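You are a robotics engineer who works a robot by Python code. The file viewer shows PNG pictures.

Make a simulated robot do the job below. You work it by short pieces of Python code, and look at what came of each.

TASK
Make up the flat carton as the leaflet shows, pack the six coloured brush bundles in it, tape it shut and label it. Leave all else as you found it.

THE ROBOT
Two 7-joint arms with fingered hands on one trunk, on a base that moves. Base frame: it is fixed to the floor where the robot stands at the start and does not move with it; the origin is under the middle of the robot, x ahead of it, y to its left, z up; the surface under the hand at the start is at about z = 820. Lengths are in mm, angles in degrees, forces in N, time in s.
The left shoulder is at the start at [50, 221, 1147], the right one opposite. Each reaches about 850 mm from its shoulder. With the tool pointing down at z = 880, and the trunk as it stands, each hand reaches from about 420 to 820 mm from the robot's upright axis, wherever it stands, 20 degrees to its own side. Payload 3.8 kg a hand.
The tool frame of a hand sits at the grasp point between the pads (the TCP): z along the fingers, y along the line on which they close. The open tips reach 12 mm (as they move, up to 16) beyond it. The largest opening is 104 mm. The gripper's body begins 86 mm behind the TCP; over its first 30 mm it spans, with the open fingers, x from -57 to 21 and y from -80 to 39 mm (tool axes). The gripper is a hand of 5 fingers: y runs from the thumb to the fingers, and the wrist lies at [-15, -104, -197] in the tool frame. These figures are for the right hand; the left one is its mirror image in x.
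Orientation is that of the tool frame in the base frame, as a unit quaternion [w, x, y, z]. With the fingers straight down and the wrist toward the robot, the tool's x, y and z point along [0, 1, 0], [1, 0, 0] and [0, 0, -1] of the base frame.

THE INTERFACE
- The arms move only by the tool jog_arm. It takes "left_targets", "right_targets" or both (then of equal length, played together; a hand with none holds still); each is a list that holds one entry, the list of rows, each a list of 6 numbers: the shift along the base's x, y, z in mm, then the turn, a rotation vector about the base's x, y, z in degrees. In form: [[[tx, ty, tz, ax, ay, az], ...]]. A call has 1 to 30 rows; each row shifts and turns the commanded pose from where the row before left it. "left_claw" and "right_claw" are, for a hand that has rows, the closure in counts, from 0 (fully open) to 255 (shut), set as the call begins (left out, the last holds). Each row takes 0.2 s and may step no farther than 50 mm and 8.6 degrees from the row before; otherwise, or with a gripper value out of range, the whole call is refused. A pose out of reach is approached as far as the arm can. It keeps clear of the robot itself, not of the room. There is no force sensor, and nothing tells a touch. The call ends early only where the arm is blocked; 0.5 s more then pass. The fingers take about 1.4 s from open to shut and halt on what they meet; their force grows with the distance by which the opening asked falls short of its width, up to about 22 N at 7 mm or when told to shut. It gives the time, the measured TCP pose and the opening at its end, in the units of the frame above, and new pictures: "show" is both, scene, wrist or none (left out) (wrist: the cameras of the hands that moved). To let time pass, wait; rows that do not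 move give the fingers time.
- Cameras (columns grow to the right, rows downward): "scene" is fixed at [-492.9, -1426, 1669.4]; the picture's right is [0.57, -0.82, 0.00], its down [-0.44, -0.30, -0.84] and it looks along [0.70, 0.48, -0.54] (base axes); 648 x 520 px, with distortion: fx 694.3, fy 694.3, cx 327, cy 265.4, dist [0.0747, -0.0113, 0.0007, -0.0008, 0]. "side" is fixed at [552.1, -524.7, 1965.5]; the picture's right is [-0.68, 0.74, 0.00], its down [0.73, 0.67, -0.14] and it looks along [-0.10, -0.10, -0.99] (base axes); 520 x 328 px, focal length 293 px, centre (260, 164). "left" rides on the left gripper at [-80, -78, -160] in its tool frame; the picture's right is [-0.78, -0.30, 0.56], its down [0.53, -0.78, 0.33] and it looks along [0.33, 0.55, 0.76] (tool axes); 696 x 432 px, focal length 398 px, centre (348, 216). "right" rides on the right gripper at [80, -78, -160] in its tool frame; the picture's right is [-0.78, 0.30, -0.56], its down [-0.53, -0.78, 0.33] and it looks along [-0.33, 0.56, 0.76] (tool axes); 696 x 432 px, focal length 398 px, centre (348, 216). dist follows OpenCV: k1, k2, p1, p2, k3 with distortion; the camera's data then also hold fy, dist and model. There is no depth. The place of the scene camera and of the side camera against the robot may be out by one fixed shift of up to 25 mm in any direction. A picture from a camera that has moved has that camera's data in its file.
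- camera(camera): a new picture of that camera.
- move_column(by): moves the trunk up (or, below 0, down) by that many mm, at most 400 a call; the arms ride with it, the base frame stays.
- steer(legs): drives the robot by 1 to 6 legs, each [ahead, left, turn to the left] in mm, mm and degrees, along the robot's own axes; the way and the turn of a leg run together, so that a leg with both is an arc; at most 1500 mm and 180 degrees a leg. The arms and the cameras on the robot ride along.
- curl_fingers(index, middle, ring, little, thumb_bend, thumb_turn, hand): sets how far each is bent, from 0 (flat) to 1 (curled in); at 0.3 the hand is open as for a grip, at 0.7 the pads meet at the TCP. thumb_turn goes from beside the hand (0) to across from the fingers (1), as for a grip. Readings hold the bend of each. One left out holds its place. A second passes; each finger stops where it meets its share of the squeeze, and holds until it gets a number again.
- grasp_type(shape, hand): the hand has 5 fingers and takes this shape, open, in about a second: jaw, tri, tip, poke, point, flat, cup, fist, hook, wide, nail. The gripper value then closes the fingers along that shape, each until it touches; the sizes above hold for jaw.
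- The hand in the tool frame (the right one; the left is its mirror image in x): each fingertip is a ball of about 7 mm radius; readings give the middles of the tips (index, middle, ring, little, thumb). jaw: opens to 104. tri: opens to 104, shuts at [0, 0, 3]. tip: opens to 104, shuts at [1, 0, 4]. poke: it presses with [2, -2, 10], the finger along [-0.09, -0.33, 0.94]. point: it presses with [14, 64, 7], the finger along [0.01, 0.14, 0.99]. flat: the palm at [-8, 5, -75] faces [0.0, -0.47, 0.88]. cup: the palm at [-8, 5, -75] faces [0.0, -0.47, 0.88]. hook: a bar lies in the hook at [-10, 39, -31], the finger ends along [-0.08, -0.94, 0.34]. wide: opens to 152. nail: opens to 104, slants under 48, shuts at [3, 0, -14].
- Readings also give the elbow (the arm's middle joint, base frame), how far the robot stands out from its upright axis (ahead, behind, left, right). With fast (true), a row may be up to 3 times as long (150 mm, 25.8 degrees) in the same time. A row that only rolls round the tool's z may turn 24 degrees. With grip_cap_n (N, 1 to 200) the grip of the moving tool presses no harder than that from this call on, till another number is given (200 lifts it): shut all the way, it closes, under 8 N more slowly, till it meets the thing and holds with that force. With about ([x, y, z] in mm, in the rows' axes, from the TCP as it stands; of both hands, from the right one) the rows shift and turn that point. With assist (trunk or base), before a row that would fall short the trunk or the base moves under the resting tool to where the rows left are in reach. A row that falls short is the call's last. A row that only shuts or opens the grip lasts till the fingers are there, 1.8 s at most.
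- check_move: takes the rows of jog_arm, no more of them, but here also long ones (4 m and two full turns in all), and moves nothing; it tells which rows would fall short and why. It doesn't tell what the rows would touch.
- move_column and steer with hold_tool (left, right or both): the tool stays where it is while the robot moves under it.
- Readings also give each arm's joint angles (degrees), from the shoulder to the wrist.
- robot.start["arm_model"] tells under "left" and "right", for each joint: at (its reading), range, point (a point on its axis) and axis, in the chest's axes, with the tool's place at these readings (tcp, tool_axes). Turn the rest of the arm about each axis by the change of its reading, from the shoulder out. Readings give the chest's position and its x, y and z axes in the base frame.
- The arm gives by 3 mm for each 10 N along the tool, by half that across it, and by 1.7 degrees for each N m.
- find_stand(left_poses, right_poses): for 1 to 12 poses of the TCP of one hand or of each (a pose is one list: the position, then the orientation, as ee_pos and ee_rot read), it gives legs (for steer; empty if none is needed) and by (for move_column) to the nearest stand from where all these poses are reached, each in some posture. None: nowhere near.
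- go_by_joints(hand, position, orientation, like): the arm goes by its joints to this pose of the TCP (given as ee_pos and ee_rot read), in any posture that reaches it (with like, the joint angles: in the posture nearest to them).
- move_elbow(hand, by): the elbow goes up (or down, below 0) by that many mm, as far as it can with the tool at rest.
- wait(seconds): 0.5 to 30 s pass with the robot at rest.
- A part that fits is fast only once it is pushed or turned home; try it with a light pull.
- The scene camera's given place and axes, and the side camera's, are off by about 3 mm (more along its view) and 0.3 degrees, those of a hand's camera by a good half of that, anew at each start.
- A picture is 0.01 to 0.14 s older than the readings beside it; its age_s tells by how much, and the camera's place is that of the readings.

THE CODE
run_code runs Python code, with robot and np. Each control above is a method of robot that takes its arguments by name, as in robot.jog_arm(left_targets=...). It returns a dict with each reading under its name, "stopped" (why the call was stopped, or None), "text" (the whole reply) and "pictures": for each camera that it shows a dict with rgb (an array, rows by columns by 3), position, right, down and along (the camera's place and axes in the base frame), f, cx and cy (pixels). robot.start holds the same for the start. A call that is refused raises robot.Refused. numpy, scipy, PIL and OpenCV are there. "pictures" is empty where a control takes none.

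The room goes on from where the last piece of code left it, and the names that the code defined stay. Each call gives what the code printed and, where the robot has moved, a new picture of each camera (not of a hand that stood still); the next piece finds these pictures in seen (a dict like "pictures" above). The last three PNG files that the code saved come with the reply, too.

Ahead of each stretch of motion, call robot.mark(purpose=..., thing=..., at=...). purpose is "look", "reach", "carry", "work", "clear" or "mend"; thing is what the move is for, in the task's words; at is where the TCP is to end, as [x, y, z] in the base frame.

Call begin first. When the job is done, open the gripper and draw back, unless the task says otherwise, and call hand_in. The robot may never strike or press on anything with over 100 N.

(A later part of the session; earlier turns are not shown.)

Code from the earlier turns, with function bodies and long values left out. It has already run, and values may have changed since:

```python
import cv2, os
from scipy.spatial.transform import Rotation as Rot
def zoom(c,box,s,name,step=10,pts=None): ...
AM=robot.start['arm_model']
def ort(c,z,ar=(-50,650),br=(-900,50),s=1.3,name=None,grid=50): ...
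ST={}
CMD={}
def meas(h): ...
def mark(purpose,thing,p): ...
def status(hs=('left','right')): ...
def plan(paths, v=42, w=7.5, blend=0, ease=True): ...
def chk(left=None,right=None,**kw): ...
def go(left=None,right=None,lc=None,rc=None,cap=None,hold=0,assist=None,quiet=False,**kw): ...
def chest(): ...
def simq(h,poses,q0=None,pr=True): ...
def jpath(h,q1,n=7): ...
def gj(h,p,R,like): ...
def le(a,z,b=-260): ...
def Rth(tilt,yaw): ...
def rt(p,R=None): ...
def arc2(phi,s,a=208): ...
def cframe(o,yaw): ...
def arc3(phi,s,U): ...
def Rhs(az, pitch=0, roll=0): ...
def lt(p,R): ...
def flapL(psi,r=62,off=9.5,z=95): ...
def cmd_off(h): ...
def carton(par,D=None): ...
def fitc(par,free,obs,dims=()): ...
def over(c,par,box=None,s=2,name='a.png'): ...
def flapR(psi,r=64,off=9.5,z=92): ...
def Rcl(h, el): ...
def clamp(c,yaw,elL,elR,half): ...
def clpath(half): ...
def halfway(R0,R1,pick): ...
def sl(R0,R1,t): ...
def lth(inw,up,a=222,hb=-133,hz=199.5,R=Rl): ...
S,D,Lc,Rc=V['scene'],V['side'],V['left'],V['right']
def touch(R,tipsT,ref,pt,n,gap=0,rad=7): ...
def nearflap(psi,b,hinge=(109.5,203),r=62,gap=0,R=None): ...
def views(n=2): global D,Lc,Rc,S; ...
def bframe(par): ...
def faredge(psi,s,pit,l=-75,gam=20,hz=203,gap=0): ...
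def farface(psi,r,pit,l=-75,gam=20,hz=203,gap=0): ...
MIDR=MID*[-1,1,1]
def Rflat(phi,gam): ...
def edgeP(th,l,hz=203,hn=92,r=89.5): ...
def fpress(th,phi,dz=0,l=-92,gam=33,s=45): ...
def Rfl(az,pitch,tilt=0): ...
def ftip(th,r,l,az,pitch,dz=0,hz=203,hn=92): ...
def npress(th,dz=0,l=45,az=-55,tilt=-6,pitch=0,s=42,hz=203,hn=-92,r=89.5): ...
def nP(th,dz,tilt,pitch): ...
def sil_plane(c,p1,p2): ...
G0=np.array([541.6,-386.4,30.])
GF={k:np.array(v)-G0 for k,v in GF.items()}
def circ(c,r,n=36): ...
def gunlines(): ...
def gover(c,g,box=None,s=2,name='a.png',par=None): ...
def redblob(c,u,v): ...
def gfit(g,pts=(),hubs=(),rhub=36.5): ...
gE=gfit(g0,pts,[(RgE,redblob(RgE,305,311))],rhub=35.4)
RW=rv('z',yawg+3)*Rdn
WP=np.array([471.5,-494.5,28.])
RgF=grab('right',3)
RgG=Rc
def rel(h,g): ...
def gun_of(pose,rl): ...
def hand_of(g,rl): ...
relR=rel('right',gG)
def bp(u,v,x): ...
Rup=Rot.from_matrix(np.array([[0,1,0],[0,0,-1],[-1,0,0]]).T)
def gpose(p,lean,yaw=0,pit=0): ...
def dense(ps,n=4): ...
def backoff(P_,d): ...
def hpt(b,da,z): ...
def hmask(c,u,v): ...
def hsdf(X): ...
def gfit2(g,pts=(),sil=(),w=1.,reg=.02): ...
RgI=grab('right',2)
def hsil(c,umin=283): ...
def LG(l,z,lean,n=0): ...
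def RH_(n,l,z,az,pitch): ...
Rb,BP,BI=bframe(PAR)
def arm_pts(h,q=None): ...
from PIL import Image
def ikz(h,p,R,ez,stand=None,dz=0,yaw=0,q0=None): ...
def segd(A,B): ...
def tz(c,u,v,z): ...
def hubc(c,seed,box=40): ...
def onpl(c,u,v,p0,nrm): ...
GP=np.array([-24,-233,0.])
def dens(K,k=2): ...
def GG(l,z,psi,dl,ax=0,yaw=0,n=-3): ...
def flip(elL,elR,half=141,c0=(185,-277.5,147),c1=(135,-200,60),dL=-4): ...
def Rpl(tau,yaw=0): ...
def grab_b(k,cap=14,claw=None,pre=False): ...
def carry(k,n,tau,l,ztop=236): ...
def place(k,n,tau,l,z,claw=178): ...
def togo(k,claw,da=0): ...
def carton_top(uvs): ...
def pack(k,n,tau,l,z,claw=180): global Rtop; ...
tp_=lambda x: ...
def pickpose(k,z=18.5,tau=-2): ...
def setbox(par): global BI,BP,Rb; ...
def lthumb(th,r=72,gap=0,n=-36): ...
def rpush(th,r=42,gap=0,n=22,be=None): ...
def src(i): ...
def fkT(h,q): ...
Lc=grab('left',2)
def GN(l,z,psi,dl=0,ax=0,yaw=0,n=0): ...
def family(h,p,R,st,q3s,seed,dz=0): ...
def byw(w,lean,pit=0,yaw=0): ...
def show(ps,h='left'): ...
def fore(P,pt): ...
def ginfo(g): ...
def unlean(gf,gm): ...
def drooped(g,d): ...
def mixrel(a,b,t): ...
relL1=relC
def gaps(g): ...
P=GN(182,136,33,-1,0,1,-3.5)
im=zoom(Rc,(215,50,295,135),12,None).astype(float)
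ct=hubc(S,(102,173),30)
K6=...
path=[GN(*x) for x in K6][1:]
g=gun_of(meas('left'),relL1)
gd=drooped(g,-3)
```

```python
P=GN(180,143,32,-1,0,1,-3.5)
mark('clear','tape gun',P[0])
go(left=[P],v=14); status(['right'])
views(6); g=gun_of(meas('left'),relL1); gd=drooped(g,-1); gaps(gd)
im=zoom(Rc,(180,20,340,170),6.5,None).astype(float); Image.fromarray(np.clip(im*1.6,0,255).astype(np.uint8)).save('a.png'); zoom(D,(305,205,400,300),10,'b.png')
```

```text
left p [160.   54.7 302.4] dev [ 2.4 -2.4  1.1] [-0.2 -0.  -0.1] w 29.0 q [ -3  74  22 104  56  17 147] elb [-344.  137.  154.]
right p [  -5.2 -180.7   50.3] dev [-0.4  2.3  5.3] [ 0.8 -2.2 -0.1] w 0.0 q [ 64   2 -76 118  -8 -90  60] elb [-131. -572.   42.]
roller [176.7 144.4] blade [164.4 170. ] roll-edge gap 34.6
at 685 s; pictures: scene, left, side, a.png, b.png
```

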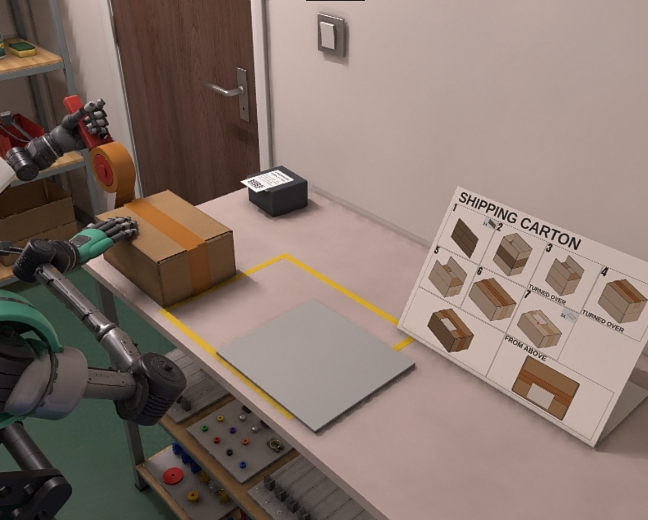

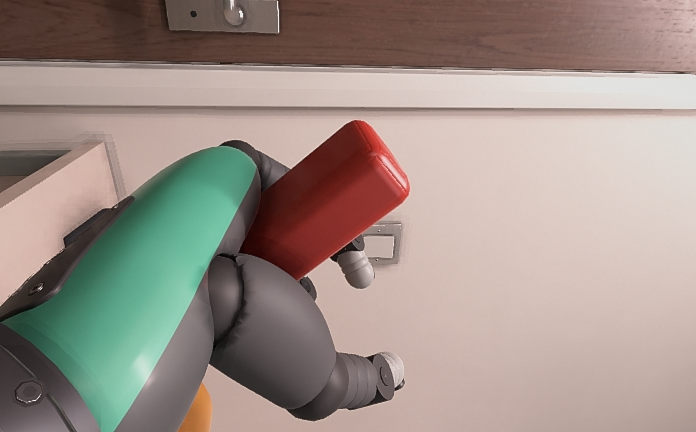

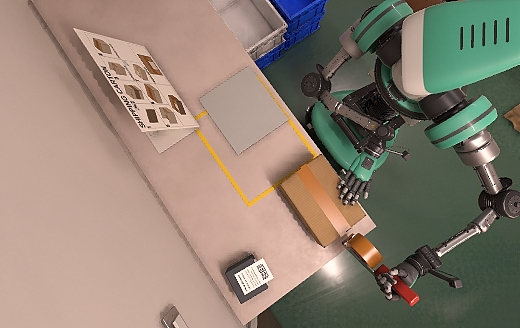

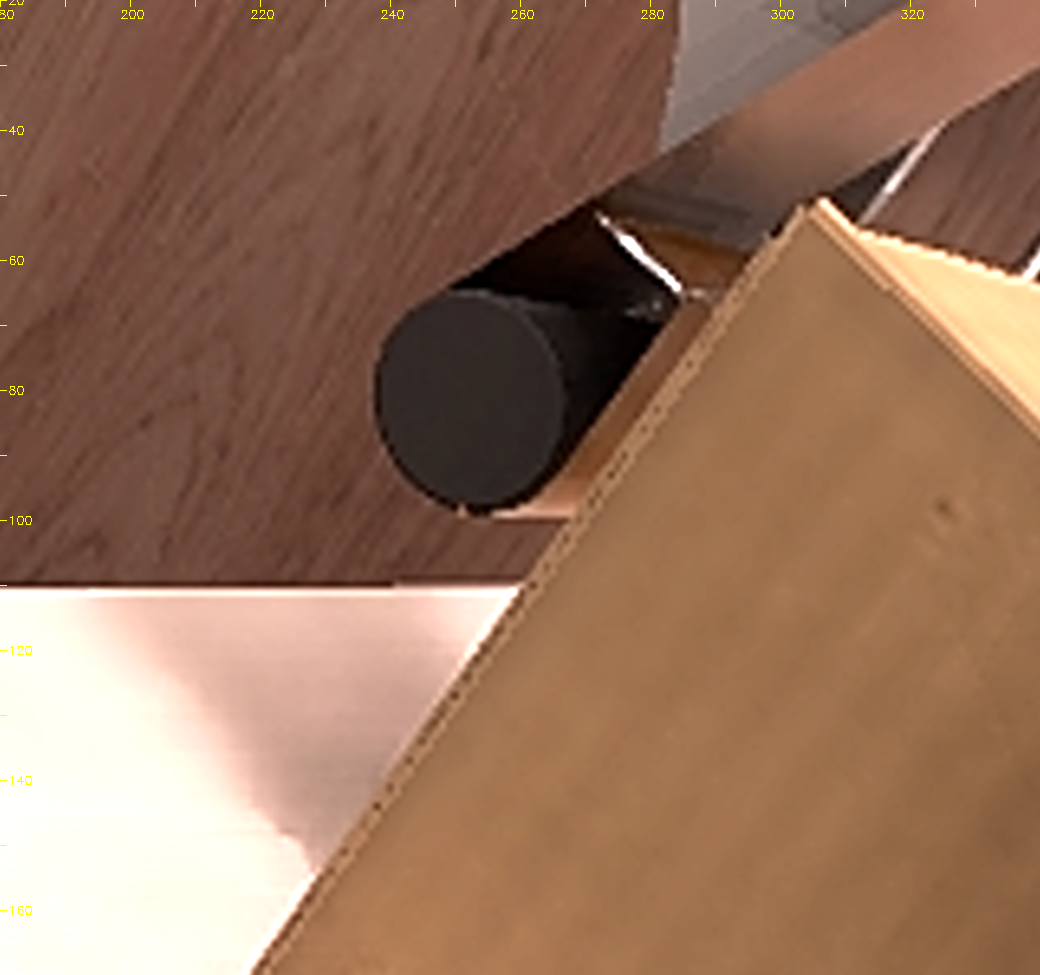

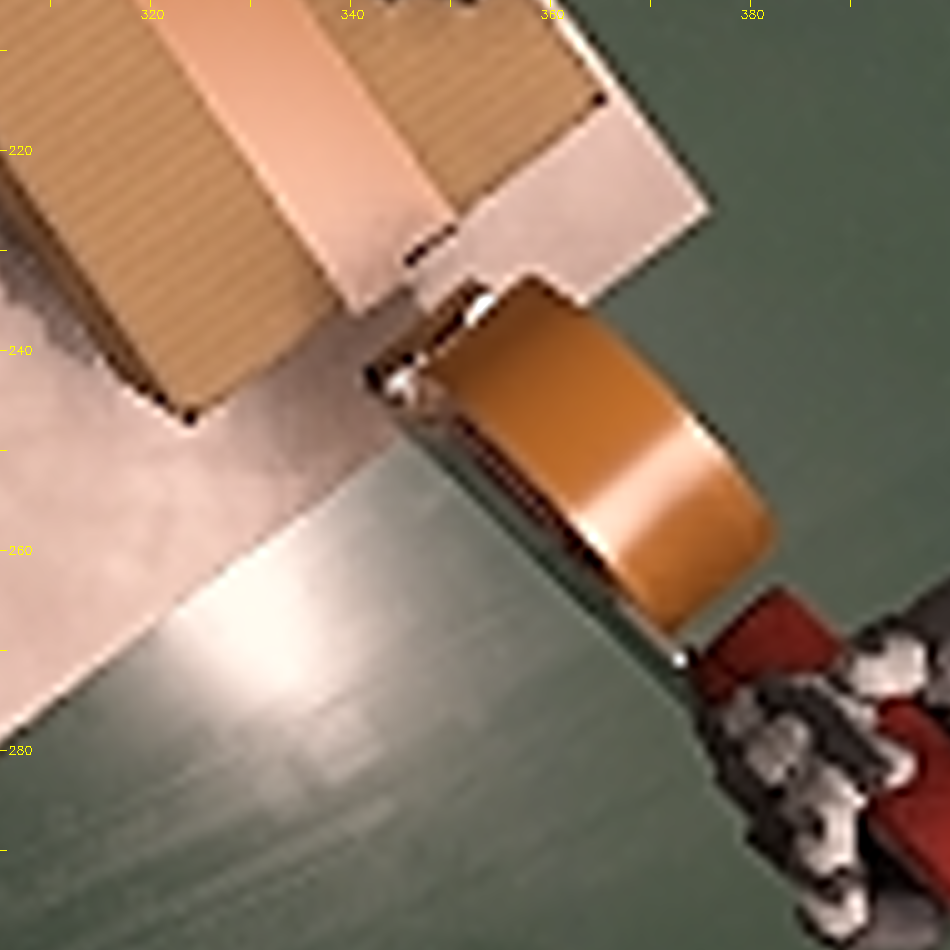

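```python
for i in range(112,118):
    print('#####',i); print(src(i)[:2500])
print(relR[0],relR[1].as_matrix().round(3)); print(WP,RW.as_matrix().round(3),G0,gE[0],np.degrees(gE[1].as_rotvec()))
print('hand in gun frame',hand_of((np.zeros(3),Rot.identity()),relR)[0],hand_of((np.zeros(3),Rot.identity()),relR)[1].as_matrix().T.round(2))
zoom(RgG,(0,0,696,432),1.5,'a.png',step=20); zoom(RgI,(0,0,696,432),1.5,'b.png',step=20); zoom(RgF,(0,0,696,432),1.5,'c.png',step=20)
```

```text
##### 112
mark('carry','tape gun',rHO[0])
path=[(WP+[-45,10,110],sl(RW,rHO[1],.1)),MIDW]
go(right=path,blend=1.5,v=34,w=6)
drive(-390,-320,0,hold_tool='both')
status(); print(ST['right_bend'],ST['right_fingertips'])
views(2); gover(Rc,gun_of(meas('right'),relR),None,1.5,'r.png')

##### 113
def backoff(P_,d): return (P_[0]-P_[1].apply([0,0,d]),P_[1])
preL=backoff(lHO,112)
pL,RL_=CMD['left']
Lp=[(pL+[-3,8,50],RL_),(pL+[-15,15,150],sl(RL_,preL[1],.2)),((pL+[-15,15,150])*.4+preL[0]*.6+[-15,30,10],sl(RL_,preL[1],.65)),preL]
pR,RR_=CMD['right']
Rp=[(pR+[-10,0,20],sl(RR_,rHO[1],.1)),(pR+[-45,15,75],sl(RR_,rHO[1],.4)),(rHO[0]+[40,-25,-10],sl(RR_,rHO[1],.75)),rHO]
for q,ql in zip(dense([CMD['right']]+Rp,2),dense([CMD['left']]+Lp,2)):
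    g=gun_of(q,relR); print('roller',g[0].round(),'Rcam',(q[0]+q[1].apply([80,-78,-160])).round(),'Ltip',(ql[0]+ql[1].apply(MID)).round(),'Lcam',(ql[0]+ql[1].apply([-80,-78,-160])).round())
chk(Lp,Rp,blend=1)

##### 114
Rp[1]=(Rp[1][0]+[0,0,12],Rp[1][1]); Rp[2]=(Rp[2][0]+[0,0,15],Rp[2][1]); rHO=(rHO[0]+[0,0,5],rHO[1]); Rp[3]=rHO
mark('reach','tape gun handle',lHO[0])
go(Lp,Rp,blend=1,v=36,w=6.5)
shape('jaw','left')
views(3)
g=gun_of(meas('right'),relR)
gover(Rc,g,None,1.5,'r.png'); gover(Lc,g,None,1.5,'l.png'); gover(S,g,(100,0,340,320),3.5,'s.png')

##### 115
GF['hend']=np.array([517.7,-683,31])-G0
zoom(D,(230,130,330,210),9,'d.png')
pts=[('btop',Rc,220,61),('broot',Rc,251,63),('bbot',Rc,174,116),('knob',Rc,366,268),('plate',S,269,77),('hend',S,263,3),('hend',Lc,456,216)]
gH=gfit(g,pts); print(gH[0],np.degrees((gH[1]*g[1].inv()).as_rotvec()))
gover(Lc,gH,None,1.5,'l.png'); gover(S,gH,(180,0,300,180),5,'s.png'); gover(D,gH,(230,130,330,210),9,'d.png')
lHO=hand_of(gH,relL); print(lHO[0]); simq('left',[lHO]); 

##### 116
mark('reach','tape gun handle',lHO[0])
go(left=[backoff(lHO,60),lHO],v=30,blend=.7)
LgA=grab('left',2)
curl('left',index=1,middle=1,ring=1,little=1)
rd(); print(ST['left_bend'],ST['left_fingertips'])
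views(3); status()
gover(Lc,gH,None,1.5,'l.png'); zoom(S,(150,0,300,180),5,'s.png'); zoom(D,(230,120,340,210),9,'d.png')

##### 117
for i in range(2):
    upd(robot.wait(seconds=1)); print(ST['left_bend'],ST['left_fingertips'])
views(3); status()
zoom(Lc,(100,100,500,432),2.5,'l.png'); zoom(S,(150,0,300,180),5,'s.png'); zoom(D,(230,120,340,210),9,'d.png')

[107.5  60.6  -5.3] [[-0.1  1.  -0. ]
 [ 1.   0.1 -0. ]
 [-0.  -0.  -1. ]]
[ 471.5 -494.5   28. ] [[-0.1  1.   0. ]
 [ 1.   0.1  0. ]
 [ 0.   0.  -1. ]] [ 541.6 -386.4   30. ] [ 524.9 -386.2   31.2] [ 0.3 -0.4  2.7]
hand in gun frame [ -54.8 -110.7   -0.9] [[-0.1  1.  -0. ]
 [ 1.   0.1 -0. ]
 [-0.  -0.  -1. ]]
at 685 s; pictures: a.png, b.png, c.png
```

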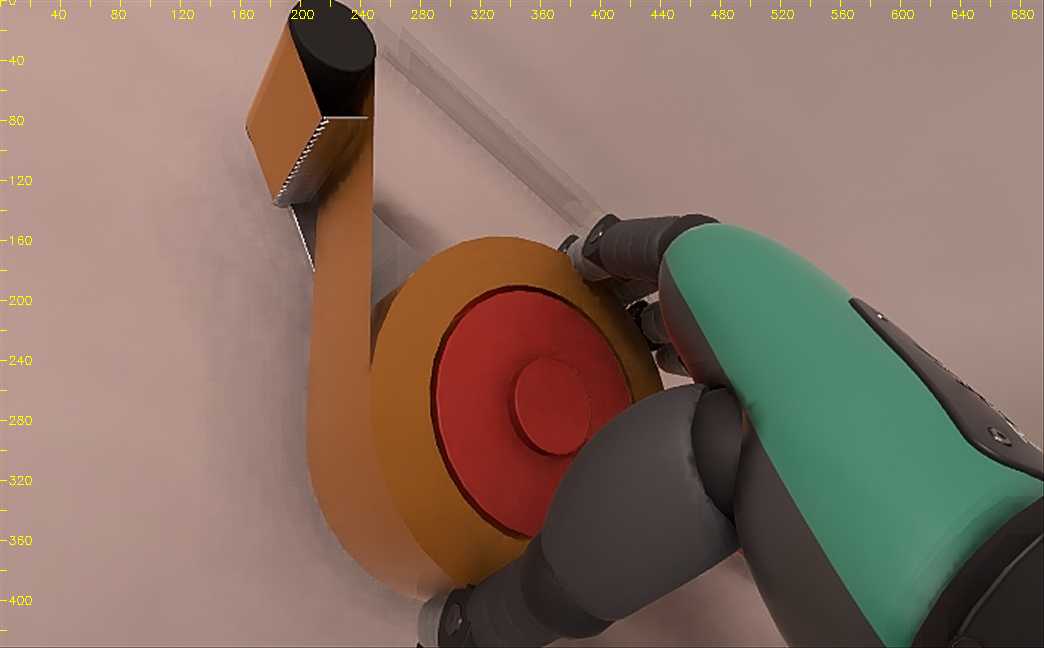

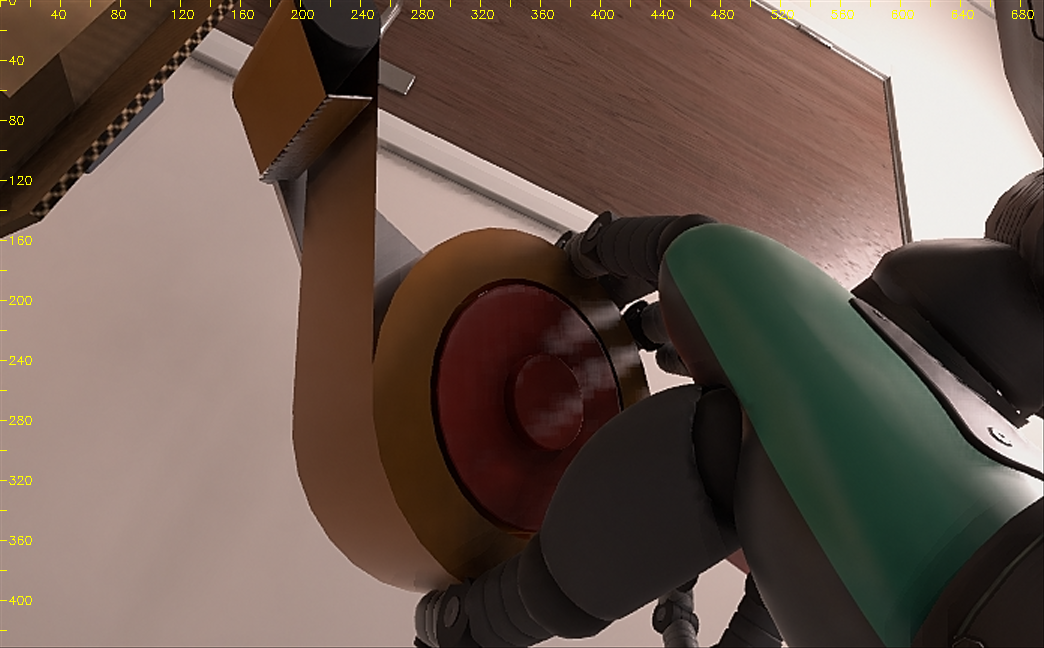

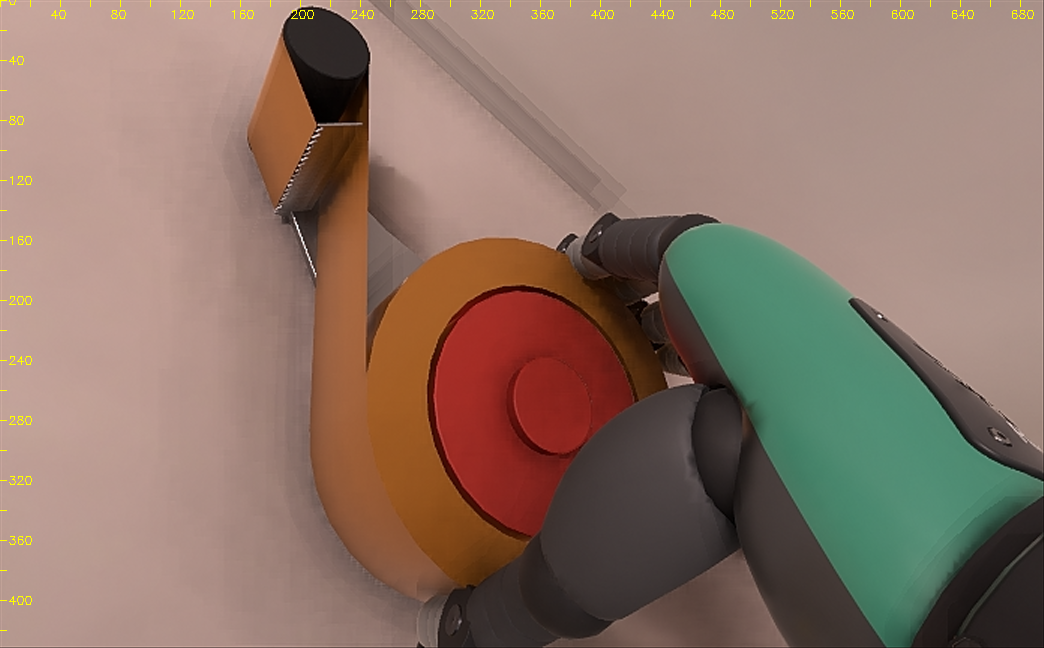

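```python
zoom(S,(0,370,160,520),6,'a.png'); zoom(D,(295,70,400,175),9,'b.png')
gq=gun_of(meas('left'),relL1)
HO2=gpose([175,-385,222],-8,0,14)
rHO=hand_of(HO2,relR); lHO=hand_of(HO2,relL1); preR=backoff(rHO,88)
print(rHO[0],preR[0],lHO[0],(preR[0]+preR[1].apply([-15,-104,-197])).round())
qR=ikz('right',*preR,120,q0=[60,60,-60,130,60,-60,0]); print(qR[0].round(),qR[1],qR[2][3].round())
qR=ikz('right',*rHO,120,q0=qR[0]); print(qR[0].round(),qR[1],qR[2][3].round())
qL=ikz('left',*lHO,150,q0=[60,20,-40,110,10,-50,140]); print(qL[0].round(),qL[1],qL[2][3].round(),segd(qL[2],qR[2]))
LAY=hand_of((G0,Rot.identity()),relR); print(LAY[0])
for st,yw in[((-305,-370),8),((-330,-370),15),((-345,-370),20)]:
    q,e,P=ikz('right',*LAY,200,st,0,yw,q0=[87,30,-68,40,51,-79,15]); print(st,yw,q.round(),round(e,1),P[3].round())
```

```text
[ 200.6 -454.7  320.8] [ 114.6 -453.   339.5] [ 264.2 -503.1  436.5] [ -79. -554.  388.]
[ 73.  33. -22. 129.  49. -73. -52.] 4.825064072157104e-13 [-130. -739.  120.]
[ 74.  31. -26. 113.  49. -61. -61.] 4.515425641057537e-13 [-123. -728.  120.]
[ 91. -22. -12.  70.   3. -65.  92.] 0.023960888411979575 [ -87. -261.  193.] 172.15820766096297
[ 486.8 -497.1   29.1]
(-305, -370) 8 [ 97.  28. -73.  52.  57. -65.  30.] 0.0 [  90. -651.  200.]
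(-330, -370) 15 [ 96.  37. -72.  53.  58. -65.  29.] 0.0 [  87. -645.  200.]
(-345, -370) 20 [ 96.  44. -71.  54.  59. -64.  28.] 0.0 [  85. -641.  200.]
at 685 s; pictures: a.png, b.png
```

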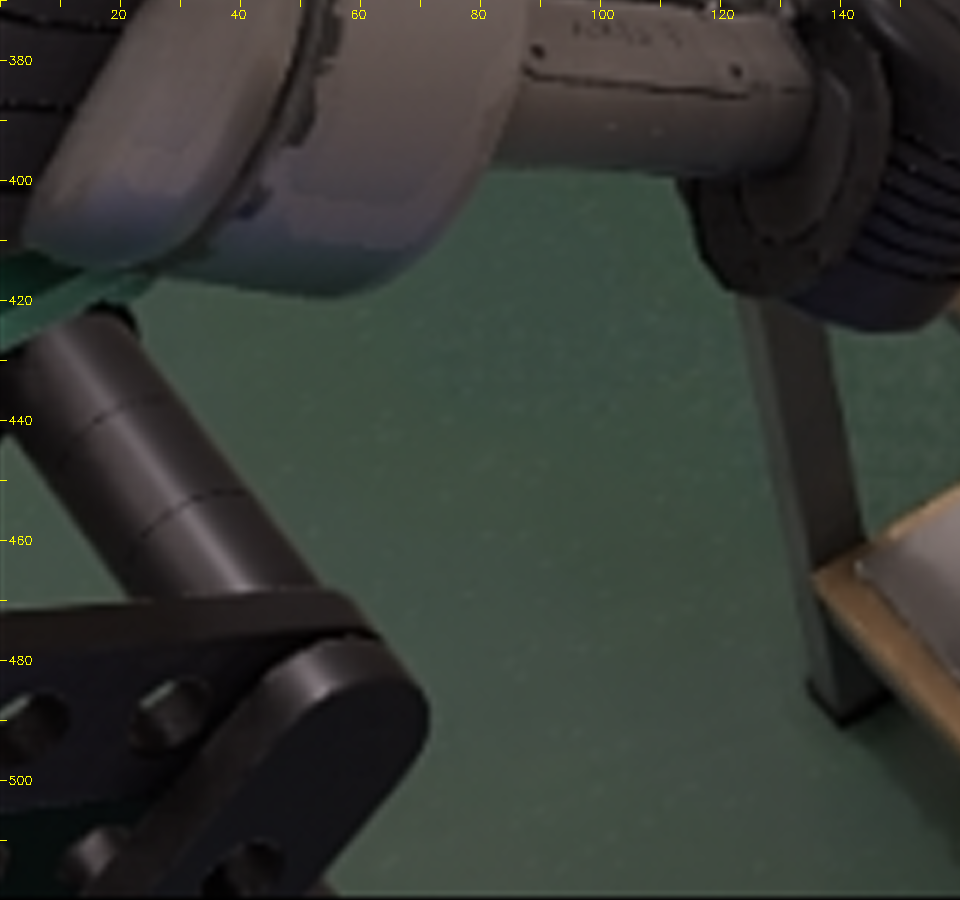

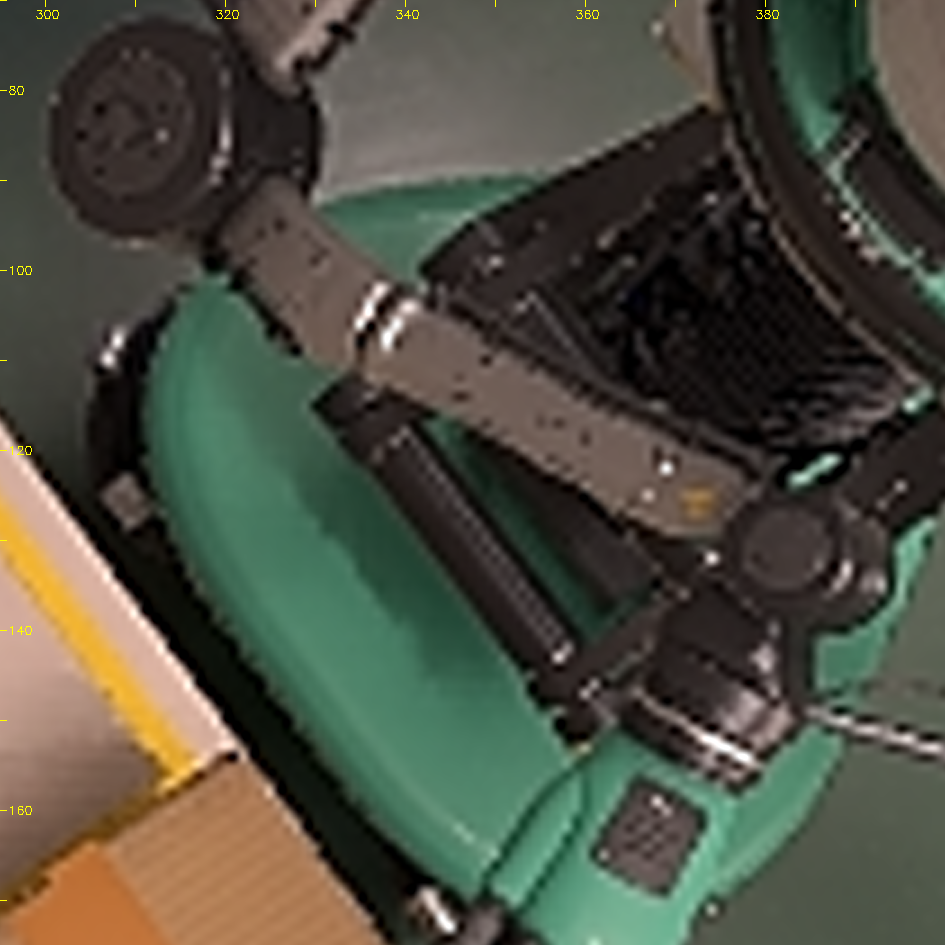

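```python
import inspect
print('GF',GF); print('GN',GN); print('GP',GP)
print('relL1',relL1[0],relL1[1].as_matrix().round(2)); print('relR',relR[0],relR[1].as_matrix().round(2))
```

```text
GF {'knob': array([ -56.3, -106.4,   28.5]), 'plate': array([ -67.9, -182.3,  -25.9]), 'neck': array([ -44. , -178.9,  -10.8]), 'roller': array([ 0. ,  0. , 24.8]), 'btop': array([-25.5, -12.6,  25.1]), 'bbot': array([-25.3, -12.8, -23.7]), 'broot': array([-14.8, -19.2,  24.1]), 'hend': array([ -23.9, -296.6,    1. ]), 'roller2': array([  0. ,   0. , -24.8])}
GN <function GN at 0x7efe40aa60c0>
GP [ -24. -233.    0.]
relL1 [ 233.1  -19.  -114.9] [[-0.   1.  -0.1]
 [ 0.5 -0.1 -0.9]
 [-0.9 -0.1 -0.5]]
relR [107.5  60.6  -5.3] [[-0.1  1.  -0. ]
 [ 1.   0.1 -0. ]
 [-0.  -0.  -1. ]]
at 685 s; pictures: none, as the robot has not moved
```

```python
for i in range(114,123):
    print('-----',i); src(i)
views()
zoom(S,(0,0,648,520),1.6,'a.png',step=20); zoom(D,(100,30,420,300),3.2,'b.png',step=20); zoom(Lc,(0,0,696,432),1.5,'c.png',step=20)
```

```text
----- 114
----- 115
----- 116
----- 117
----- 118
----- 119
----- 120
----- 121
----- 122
at 685 s; pictures: a.png, b.png, c.png
```

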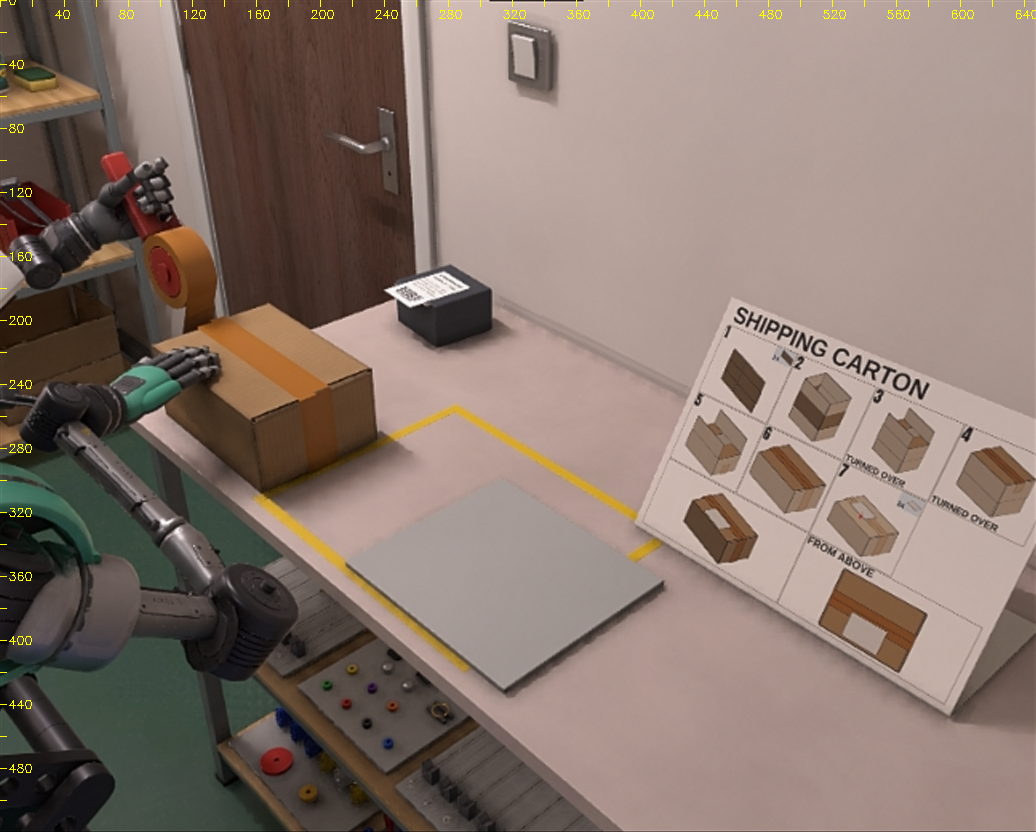

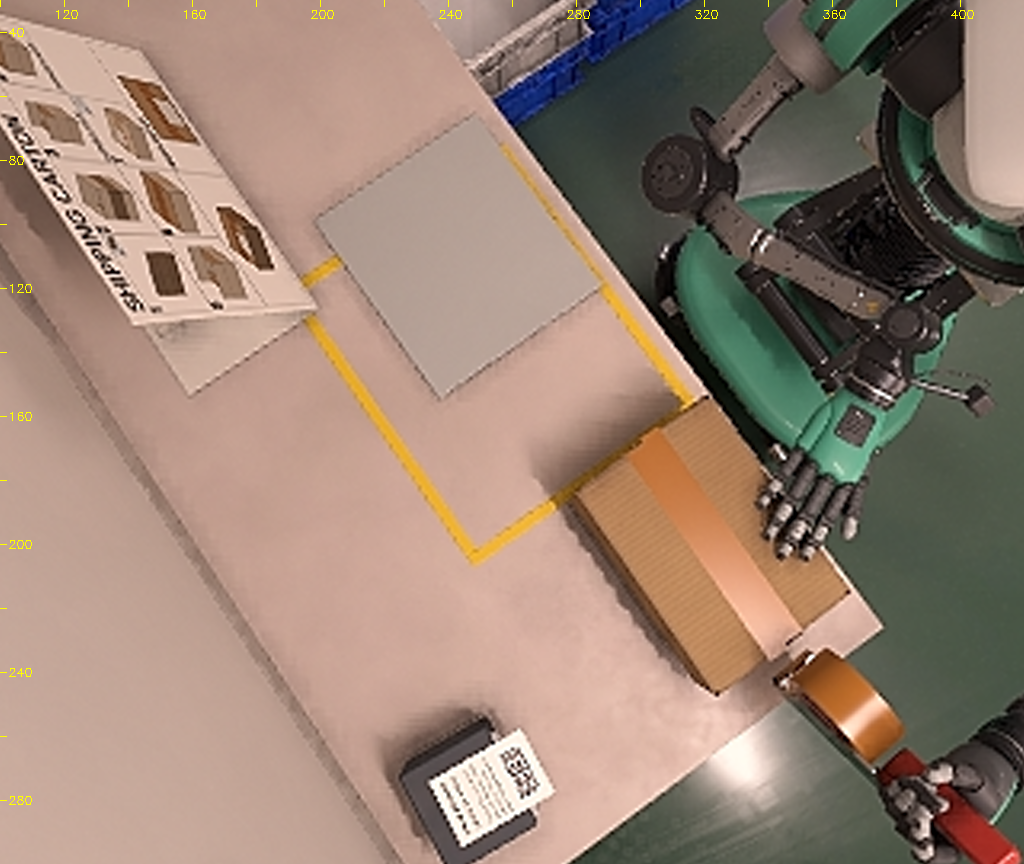

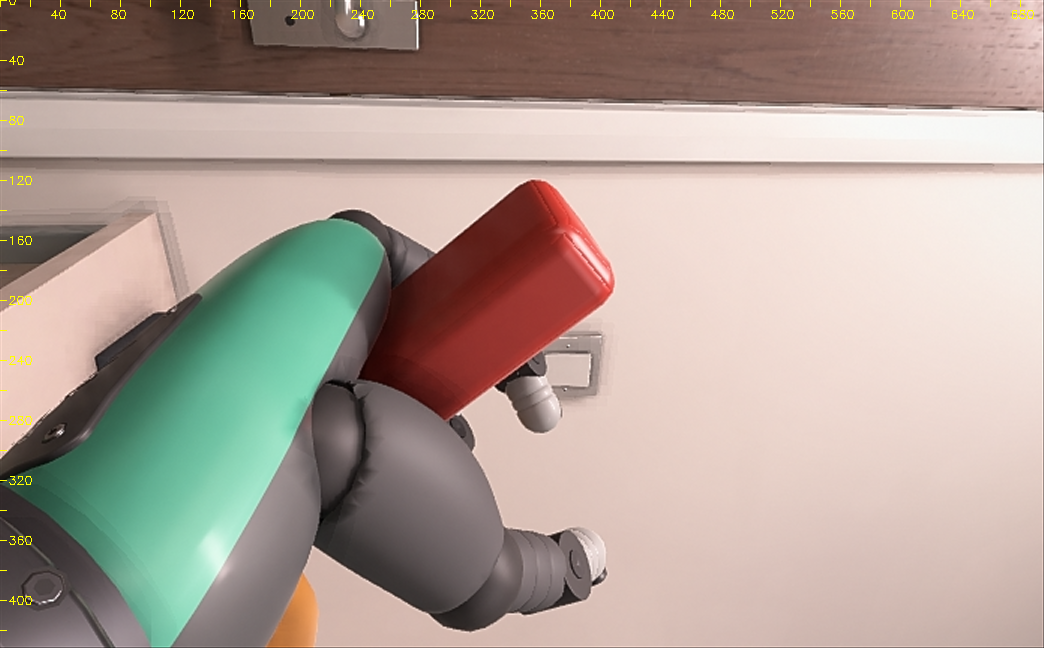

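```python
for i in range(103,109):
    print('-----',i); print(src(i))
zoom(RgI,(0,0,696,432),1.5,'a.png',step=20); zoom(RgG,(0,0,696,432),1.5,'b.png',step=20)
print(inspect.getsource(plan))
```

```text
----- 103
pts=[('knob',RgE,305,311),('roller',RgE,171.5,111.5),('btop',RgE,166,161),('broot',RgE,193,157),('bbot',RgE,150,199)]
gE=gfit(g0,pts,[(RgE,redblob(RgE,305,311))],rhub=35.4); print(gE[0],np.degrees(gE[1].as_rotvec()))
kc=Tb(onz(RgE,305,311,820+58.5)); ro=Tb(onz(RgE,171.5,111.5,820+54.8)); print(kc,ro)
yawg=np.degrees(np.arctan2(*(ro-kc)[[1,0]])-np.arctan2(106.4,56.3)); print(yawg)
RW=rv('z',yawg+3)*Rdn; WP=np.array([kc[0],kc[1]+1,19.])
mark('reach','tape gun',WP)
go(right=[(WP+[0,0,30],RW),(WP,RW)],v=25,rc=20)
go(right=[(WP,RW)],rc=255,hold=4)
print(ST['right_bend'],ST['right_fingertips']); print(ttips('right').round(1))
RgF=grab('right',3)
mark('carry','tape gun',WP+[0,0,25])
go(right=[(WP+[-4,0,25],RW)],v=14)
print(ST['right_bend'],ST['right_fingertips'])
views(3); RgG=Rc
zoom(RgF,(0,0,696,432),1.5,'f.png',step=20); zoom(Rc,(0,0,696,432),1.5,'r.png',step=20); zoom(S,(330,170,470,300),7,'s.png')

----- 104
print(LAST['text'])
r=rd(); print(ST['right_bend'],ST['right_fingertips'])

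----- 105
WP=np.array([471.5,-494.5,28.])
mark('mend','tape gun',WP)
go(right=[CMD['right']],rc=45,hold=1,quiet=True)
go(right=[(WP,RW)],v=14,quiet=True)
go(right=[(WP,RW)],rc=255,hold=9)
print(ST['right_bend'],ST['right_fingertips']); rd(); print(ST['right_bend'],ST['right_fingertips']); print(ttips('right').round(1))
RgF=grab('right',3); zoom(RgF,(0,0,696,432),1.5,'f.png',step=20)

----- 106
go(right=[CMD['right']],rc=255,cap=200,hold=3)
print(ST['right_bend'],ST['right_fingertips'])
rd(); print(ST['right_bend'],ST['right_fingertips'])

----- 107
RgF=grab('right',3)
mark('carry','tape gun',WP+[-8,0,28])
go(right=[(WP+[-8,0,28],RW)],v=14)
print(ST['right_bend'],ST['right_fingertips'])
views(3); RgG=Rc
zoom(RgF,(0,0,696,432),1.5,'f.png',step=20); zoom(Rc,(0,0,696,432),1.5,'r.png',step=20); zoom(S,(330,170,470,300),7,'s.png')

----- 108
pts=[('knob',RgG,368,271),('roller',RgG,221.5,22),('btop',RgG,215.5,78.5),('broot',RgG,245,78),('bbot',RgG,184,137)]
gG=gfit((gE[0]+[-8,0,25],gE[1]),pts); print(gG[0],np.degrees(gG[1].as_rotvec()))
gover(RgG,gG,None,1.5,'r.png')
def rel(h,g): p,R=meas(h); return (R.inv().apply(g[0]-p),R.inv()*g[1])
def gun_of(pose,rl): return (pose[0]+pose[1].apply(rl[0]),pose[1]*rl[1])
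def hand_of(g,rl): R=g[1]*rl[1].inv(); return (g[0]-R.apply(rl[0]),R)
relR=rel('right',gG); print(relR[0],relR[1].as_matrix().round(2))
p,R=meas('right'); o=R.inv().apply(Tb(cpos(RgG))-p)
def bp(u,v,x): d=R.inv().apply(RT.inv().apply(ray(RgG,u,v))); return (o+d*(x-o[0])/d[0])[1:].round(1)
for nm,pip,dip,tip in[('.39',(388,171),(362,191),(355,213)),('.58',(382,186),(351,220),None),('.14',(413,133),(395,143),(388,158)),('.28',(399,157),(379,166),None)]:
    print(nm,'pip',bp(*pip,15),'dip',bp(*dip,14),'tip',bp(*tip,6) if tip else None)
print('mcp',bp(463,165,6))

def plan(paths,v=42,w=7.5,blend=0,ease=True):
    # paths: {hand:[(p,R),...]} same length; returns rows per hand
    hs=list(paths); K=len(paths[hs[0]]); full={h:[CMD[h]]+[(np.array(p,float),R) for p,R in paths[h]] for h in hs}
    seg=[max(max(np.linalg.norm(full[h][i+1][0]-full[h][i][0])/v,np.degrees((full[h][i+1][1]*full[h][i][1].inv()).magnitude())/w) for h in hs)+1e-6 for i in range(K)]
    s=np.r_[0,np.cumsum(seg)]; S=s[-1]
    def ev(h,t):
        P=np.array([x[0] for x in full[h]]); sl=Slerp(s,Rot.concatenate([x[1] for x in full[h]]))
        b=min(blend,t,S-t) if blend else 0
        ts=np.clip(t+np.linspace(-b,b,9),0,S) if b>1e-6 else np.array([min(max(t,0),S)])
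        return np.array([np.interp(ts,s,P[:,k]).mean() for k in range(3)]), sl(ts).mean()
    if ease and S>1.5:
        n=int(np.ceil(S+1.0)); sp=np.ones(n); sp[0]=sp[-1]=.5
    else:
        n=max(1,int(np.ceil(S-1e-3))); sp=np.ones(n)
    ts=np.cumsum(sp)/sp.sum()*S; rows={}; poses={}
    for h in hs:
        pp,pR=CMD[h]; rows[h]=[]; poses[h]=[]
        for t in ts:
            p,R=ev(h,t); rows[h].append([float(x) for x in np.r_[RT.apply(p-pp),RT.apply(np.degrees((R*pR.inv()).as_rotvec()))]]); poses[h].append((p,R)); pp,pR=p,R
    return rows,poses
at 685 s; pictures: a.png, b.png
```

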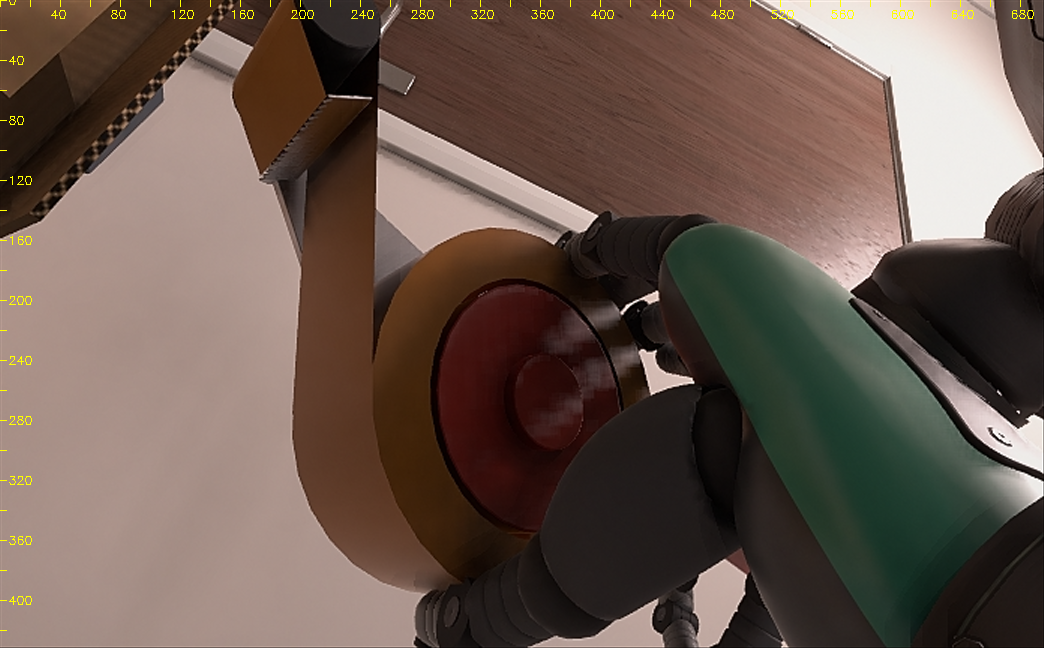

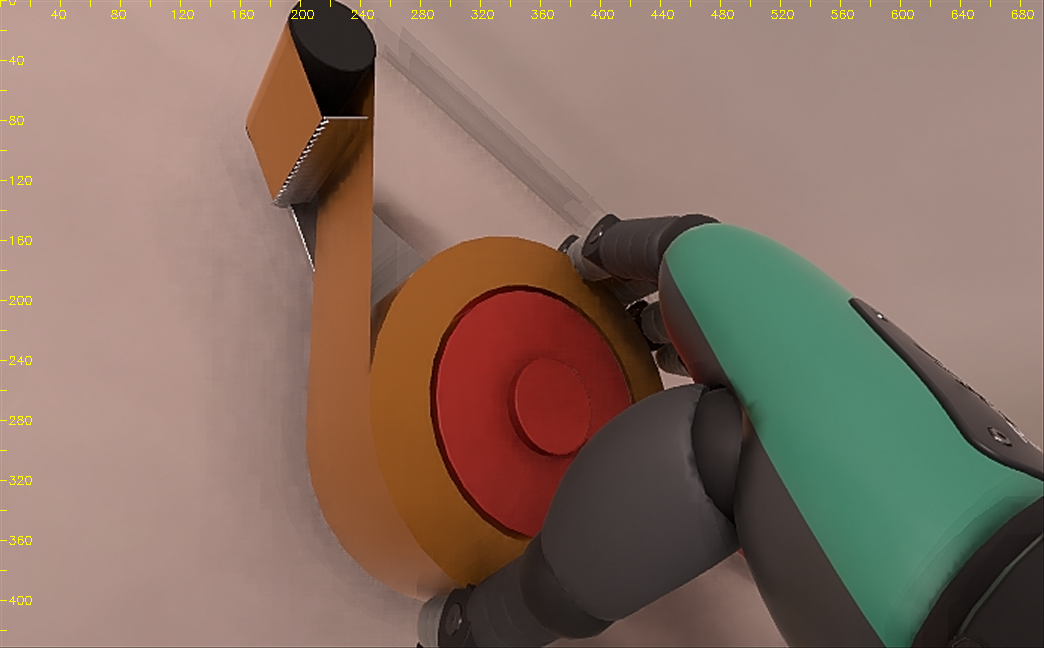

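```python
status()
gN=gun_of(meas('left'),relL1); ginfo(gN); print((gN[1]*Rup.inv()).as_rotvec(degrees=True))
for HOc in [gpose([175,-385,222],-8,0,14),gpose([175,-340,215],-8,0,14),gpose([175,-340,215],0,0,14),gpose([170,-330,205],0,0,10)]:
    l=hand_of(HOc,relL1); r=hand_of(HOc,relR)
    print('---',l[0].round(),r[0].round())
    up=(CMD['left'][0]+[0,5,130],CMD['left'][1])
    simq('left',dense([CMD['left'],up,l],4)[3::2]+[l,backoff(l,108)])
    simq('right',[backoff(r,88),r],q0=[73,33,-22,129,49,-73,-52])
print(np.array(AM['left']['range']).round())
```

```text
left p [160.   54.7 302.4] dev [ 2.4 -2.4  1.1] [-0.2 -0.  -0.1] w 29.0 q [ -3  74  22 104  56  17 147] elb [-344.  137.  154.]
right p [  -5.2 -180.7   50.3] dev [-0.4  2.3  5.3] [ 0.8 -2.2 -0.1] w 0.0 q [ 64   2 -76 118  -8 -90  60] elb [-131. -572.   42.]
roller [ -1.2 173.3 146.6] psi 33.2 axis dev l -0.9 z -0.0 grip [ -3.2 301.6 342.5] roll bottom 123
[-39.1  -0.3   0.8]
--- [ 264. -503.  436.] [ 201. -455.  321.]
l [158.  62. 431.] q [-32  86  63 102  54   8 164] err 0 0 elb [-338.  148.  224.] wr [-23. 128. 317.]
l [ 211. -220.  434.] q [-60 116  98 109  31 -26 172] err 0 0 elb [-204.  103.  272.] wr [  25. -109.  378.]
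l [ 264. -503.  436.] q [-47 147  88  79  50 -42 151] err 193 16 elb [-123.  -12.  351.] wr [  98. -230.  460.]
l [ 264. -503.  436.] q [-47 147  88  79  50 -42 151] err 193 16 elb [-123.  -12.  351.] wr [  98. -230.  460.]
l [ 217. -407.  451.] q [-39 147  84  91  60 -40 146] err 2 0 elb [-141.  -12.  379.] wr [  37. -275.  467.]
r [ 115. -453.  340.] q [ 78  42 -28 129  52 -66 -46] err 0 0 elb [-143. -773.  151.] wr [ -79. -554.  388.]
r [ 201. -455.  321.] q [ 79  38 -33 113  52 -56 -56] err 0 0 elb [-130. -754.  145.] wr [   7. -556.  369.]
--- [ 264. -458.  429.] [ 201. -410.  314.]
l [158.  62. 431.] q [-32  86  63 102  54   8 164] err 0 0 elb [-338.  148.  224.] wr [-23. 128. 317.]
l [ 211. -198.  430.] q [-57 113  94 109  32 -22 172] err 0 0 elb [-219.  111.  274.] wr [ 25. -86. 374.]
l [ 264. -458.  429.] q [-47 147  87  81  53 -39 147] err 124 10 elb [-124.  -12.  351.] wr [  95. -237.  452.]
l [ 264. -458.  429.] q [-47 147  87  81  53 -39 147] err 124 10 elb [-124.  -12.  351.] wr [  95. -237.  452.]
l [ 217. -362.  444.] q [-38 140  81  95  63 -36 143] err 0 0 elb [-158.   20.  372.] wr [  36. -231.  460.]
r [ 115. -408.  333.] q [ 82  36 -36 128  44 -68 -41] err 0 0 elb [-120. -746.  155.] wr [ -79. -509.  381.]
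r [ 201. -410.  314.] q [ 82  33 -40 113  44 -56 -50] err 0 0 elb [-114. -732.  150.] wr [   7. -511.  362.]
--- [ 268. -425.  443.] [ 203. -395.  322.]
l [158.  62. 431.] q [-32  86  63 102  54   8 164] err 0 0 elb [-338.  148.  224.] wr [-23. 128. 317.]
l [ 213. -181.  437.] q [-64 112 102 108  32 -23 172] err 0 0 elb [-219.  113.  261.] wr [ 26. -76. 374.]
l [ 268. -425.  443.] q [-48 147  89  83  49 -37 155] err 79 6 elb [-121.  -12.  346.] wr [  91. -243.  446.]
l [ 268. -425.  443.] q [-48 147  89  83  49 -37 155] err 79 6 elb [-121.  -12.  346.] wr [  91. -243.  446.]
l [ 217. -329.  445.] q [-42 134  85 100  55 -36 152] err 0 0 elb [-165.   43.  350.] wr [  32. -204.  444.]
r [ 117. -393.  341.] q [ 91  36 -42 124  50 -70 -45] err 0 0 elb [-110. -742.  190.] wr [ -73. -494.  403.]
r [ 203. -395.  322.] q [ 90  33 -45 109  50 -59 -55] err 0 0 elb [-103. -728.  182.] wr [  13. -495.  384.]
--- [ 246. -415.  439.] [ 190. -385.  314.]
l [158.  62. 431.] q [-32  86  63 102  54   8 164] err 0 0 elb [-338.  148.  224.] wr [-23. 128. 317.]
l [ 202. -176.  435.] q [-66 110 106 111  27 -23 172] err 25 5 elb [-228.  118.  257.] wr [ 10. -72. 382.]
l [ 246. -415.  439.] q [-51 147  91  90  39 -39 160] err 27 2 elb [-116.  -12.  337.] wr [  66. -271.  427.]
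l [ 246. -415.  439.] q [-51 147  91  90  39 -39 160] err 27 2 elb [-116.  -12.  337.] wr [  66. -271.  427.]
l [ 196. -319.  437.] q [-45 129  88 107  46 -36 157] err 0 0 elb [-174.   62.  331.] wr [  12. -194.  423.]
r [ 103. -383.  326.] q [ 86  35 -42 129  42 -69 -44] err 0 0 elb [-113. -739.  168.] wr [ -91. -484.  375.]
r [ 190. -385.  314.] q [ 86  32 -45 113  43 -57 -53] err 0 0 elb [-107. -727.  164.] wr [  -4. -485.  362.]
[[ -66.  170.]
 [ -23.  147.]
 [-147.  147.]
 [   2.  144.]
 [-164.  164.]
 [-115.  115.]
 [-172.  172.]]
at 685 s; pictures: none, as the robot has not moved
```

```python
HO2=gpose([165,-350,215],-8,0,14)
lHO=hand_of(HO2,relL1); rHO=hand_of(HO2,relR); preR=backoff(rHO,88)
pL,RL_=CMD['left']; pR,RR_=CMD['right']
g1=(gN[0]+[0,12,75],gN[1]); g2=(gN[0]+[5,-10,150],sl(gN[1],HO2[1],.2)); g3=(np.array([150,-200,220.]),sl(gN[1],HO2[1],.65))
Lp=[hand_of(g,relL1) for g in(g1,g2,g3,HO2)]
Rp=[(pR+[-8,-5,55],RR_),(pR+[-10,-70,130],sl(RR_,preR[1],.25)),(preR[0]+[-45,-25,-60],sl(RR_,preR[1],.7)),backoff(preR,10)]
show(Lp)
print(np.degrees((preR[1]*RR_.inv()).as_rotvec()))
for q in dense([CMD['right']]+Rp,2): print('R',q[0].round(),'mid',(q[0]+q[1].apply(MIDR)).round(),'cam',(q[0]+q[1].apply([80,-78,-160])).round(),'wr',(q[0]+q[1].apply([-15,-104,-197])).round())
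chk(Lp,Rp,blend=1,v=36,w=6.5)
q=ST['left_joint angles']
for P_ in dense([CMD['left']]+Lp,2):
    q,e,pts=ikz('left',P_[0],P_[1],120,q0=q); print(q.round(),round(e,1),pts[3].round())
q=ST['right_joint angles']
for P_ in dense([CMD['right']]+Rp+[rHO],2):
    q,e,pts=ikz('right',P_[0],P_[1],60,q0=q); print(q.round(),round(e,1),pts[3].round())
```

```text
roller [127. -22. 135.] roll [126.   2. 252.] hand [160.  67. 377.] wr [-20. 132. 262.] cam [  5. 183. 351.]
roller [132. -44. 210.] roll [137. -40. 329.] hand [178.   3. 462.] wr [ -5.  90. 368.] cam [ 26. 125. 462.]
roller [ 150. -200.  220.] roll [ 167. -240.  332.] hand [ 223. -249.  465.] wr [  39. -128.  430.] cam [  80. -131.  526.]
roller [ 165. -350.  215.] roll [ 189. -420.  309.] hand [ 254. -468.  429.] wr [  74. -337.  445.] cam [ 122. -369.  533.]
[-57.8 -52.8  32.1]
R [  -9. -186.   72.] mid [  74. -159.  138.] cam [-171. -173.  180.] wr [-167. -276.  202.]
R [ -13. -188.  100.] mid [  70. -162.  166.] cam [-175. -175.  208.] wr [-171. -278.  229.]
R [ -14. -220.  138.] mid [  59. -180.  208.] cam [-188. -207.  224.] wr [-180. -306.  259.]
R [ -15. -253.  175.] mid [  46. -199.  247.] cam [-199. -243.  240.] wr [-189. -336.  287.]
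R [  22. -348.  224.] mid [  61. -272.  292.] cam [-171. -351.  248.] wr [-163. -430.  317.]
R [  60. -443.  273.] mid [  74. -349.  326.] cam [-133. -470.  260.] wr [-132. -530.  346.]
R [  77. -430.  304.] mid [  77. -329.  344.] cam [-109. -476.  270.] wr [-117. -523.  364.]
R [  95. -418.  335.] mid [  82. -312.  358.] cam [ -81. -485.  285.] wr [ -98. -519.  383.]
20 rows: left hand would fall short: row 18, 19, 20 (row 18: joint 2 at its end (1 is at the shoulder); short by 20.0 mm and 1.0 degrees; another posture of the arm reaches the last pose; with assist the robot looks for a place from which the rows are in reach)
left fingertips at the last pose, as now bent (base frame): [[470.0, -646.0, 1257.0], [445.0, -597.0, 1250.0], [438.0, -593.0, 1235.0], [437.0, -593.0, 1225.0], [429.0, -662.0, 1251.0]]
right fingertips at the last pose, as now bent (base frame): [[320.0, -466.0, 1149.0], [332.0, -460.0, 1170.0], [329.0, -471.0, 1193.0], [316.0, -491.0, 1215.0], [283.0, -494.0, 1124.0]]
[  4.  72.  23. 104.  33.  10. 171.] 0.0 [-341.  136.  146.]
[  2.  78.  27. 102.  39.   9. 171.] 0.1 [-338.  143.  177.]
[  5.  87.  26. 102.  43.   6. 171.] 0.1 [-327.  147.  222.]
[  6.  98.  26. 100.  49.   5. 171.] 0.2 [-318.  142.  279.]
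[-65. 107. 107. 105.  58. -18. 147.] 0.0 [-246.  126.  256.]
[-65. 125. 111. 101.  52. -34. 143.] 0.0 [-167.   76.  272.]
[-65. 143. 112.  94.  46. -45. 140.] 0.0 [-110.    8.  283.]
[-49. 146.  90.  94.  48. -38. 150.] 63.7 [-120.   -7.  340.]
[ 68.   2. -74. 119.  -1. -94.  61.] 0.0 [-117. -569.   60.]
[ 68.  -1. -70. 121.  -0. -98.  57.] 0.0 [-118. -556.   60.]
[  67.   -0.  -65.  127.   -1. -101.   42.] 0.0 [-118. -561.   60.]
[  67.    0.  -59.  132.   -1. -104.   26.] 0.0 [-117. -563.   60.]
[ 65.  12. -42. 141.  12. -98.   0.] 0.0 [-120. -631.   60.]
[ 61.  23. -20. 142.  34. -89. -28.] 0.0 [-141. -693.   60.]
[ 63.  14. -18. 137.  32. -89. -46.] 0.0 [-125. -650.   60.]
[ 64.   0. -14. 132.  28. -93. -69.] 0.0 [-116. -582.   60.]
[ 64.   4. -14. 124.  31. -84. -71.] 0.0 [-117. -601.   60.]
[ 64.   1. -12. 115.  31. -78. -79.] 0.0 [-116. -587.   60.]
at 685 s; pictures: scene, side
```

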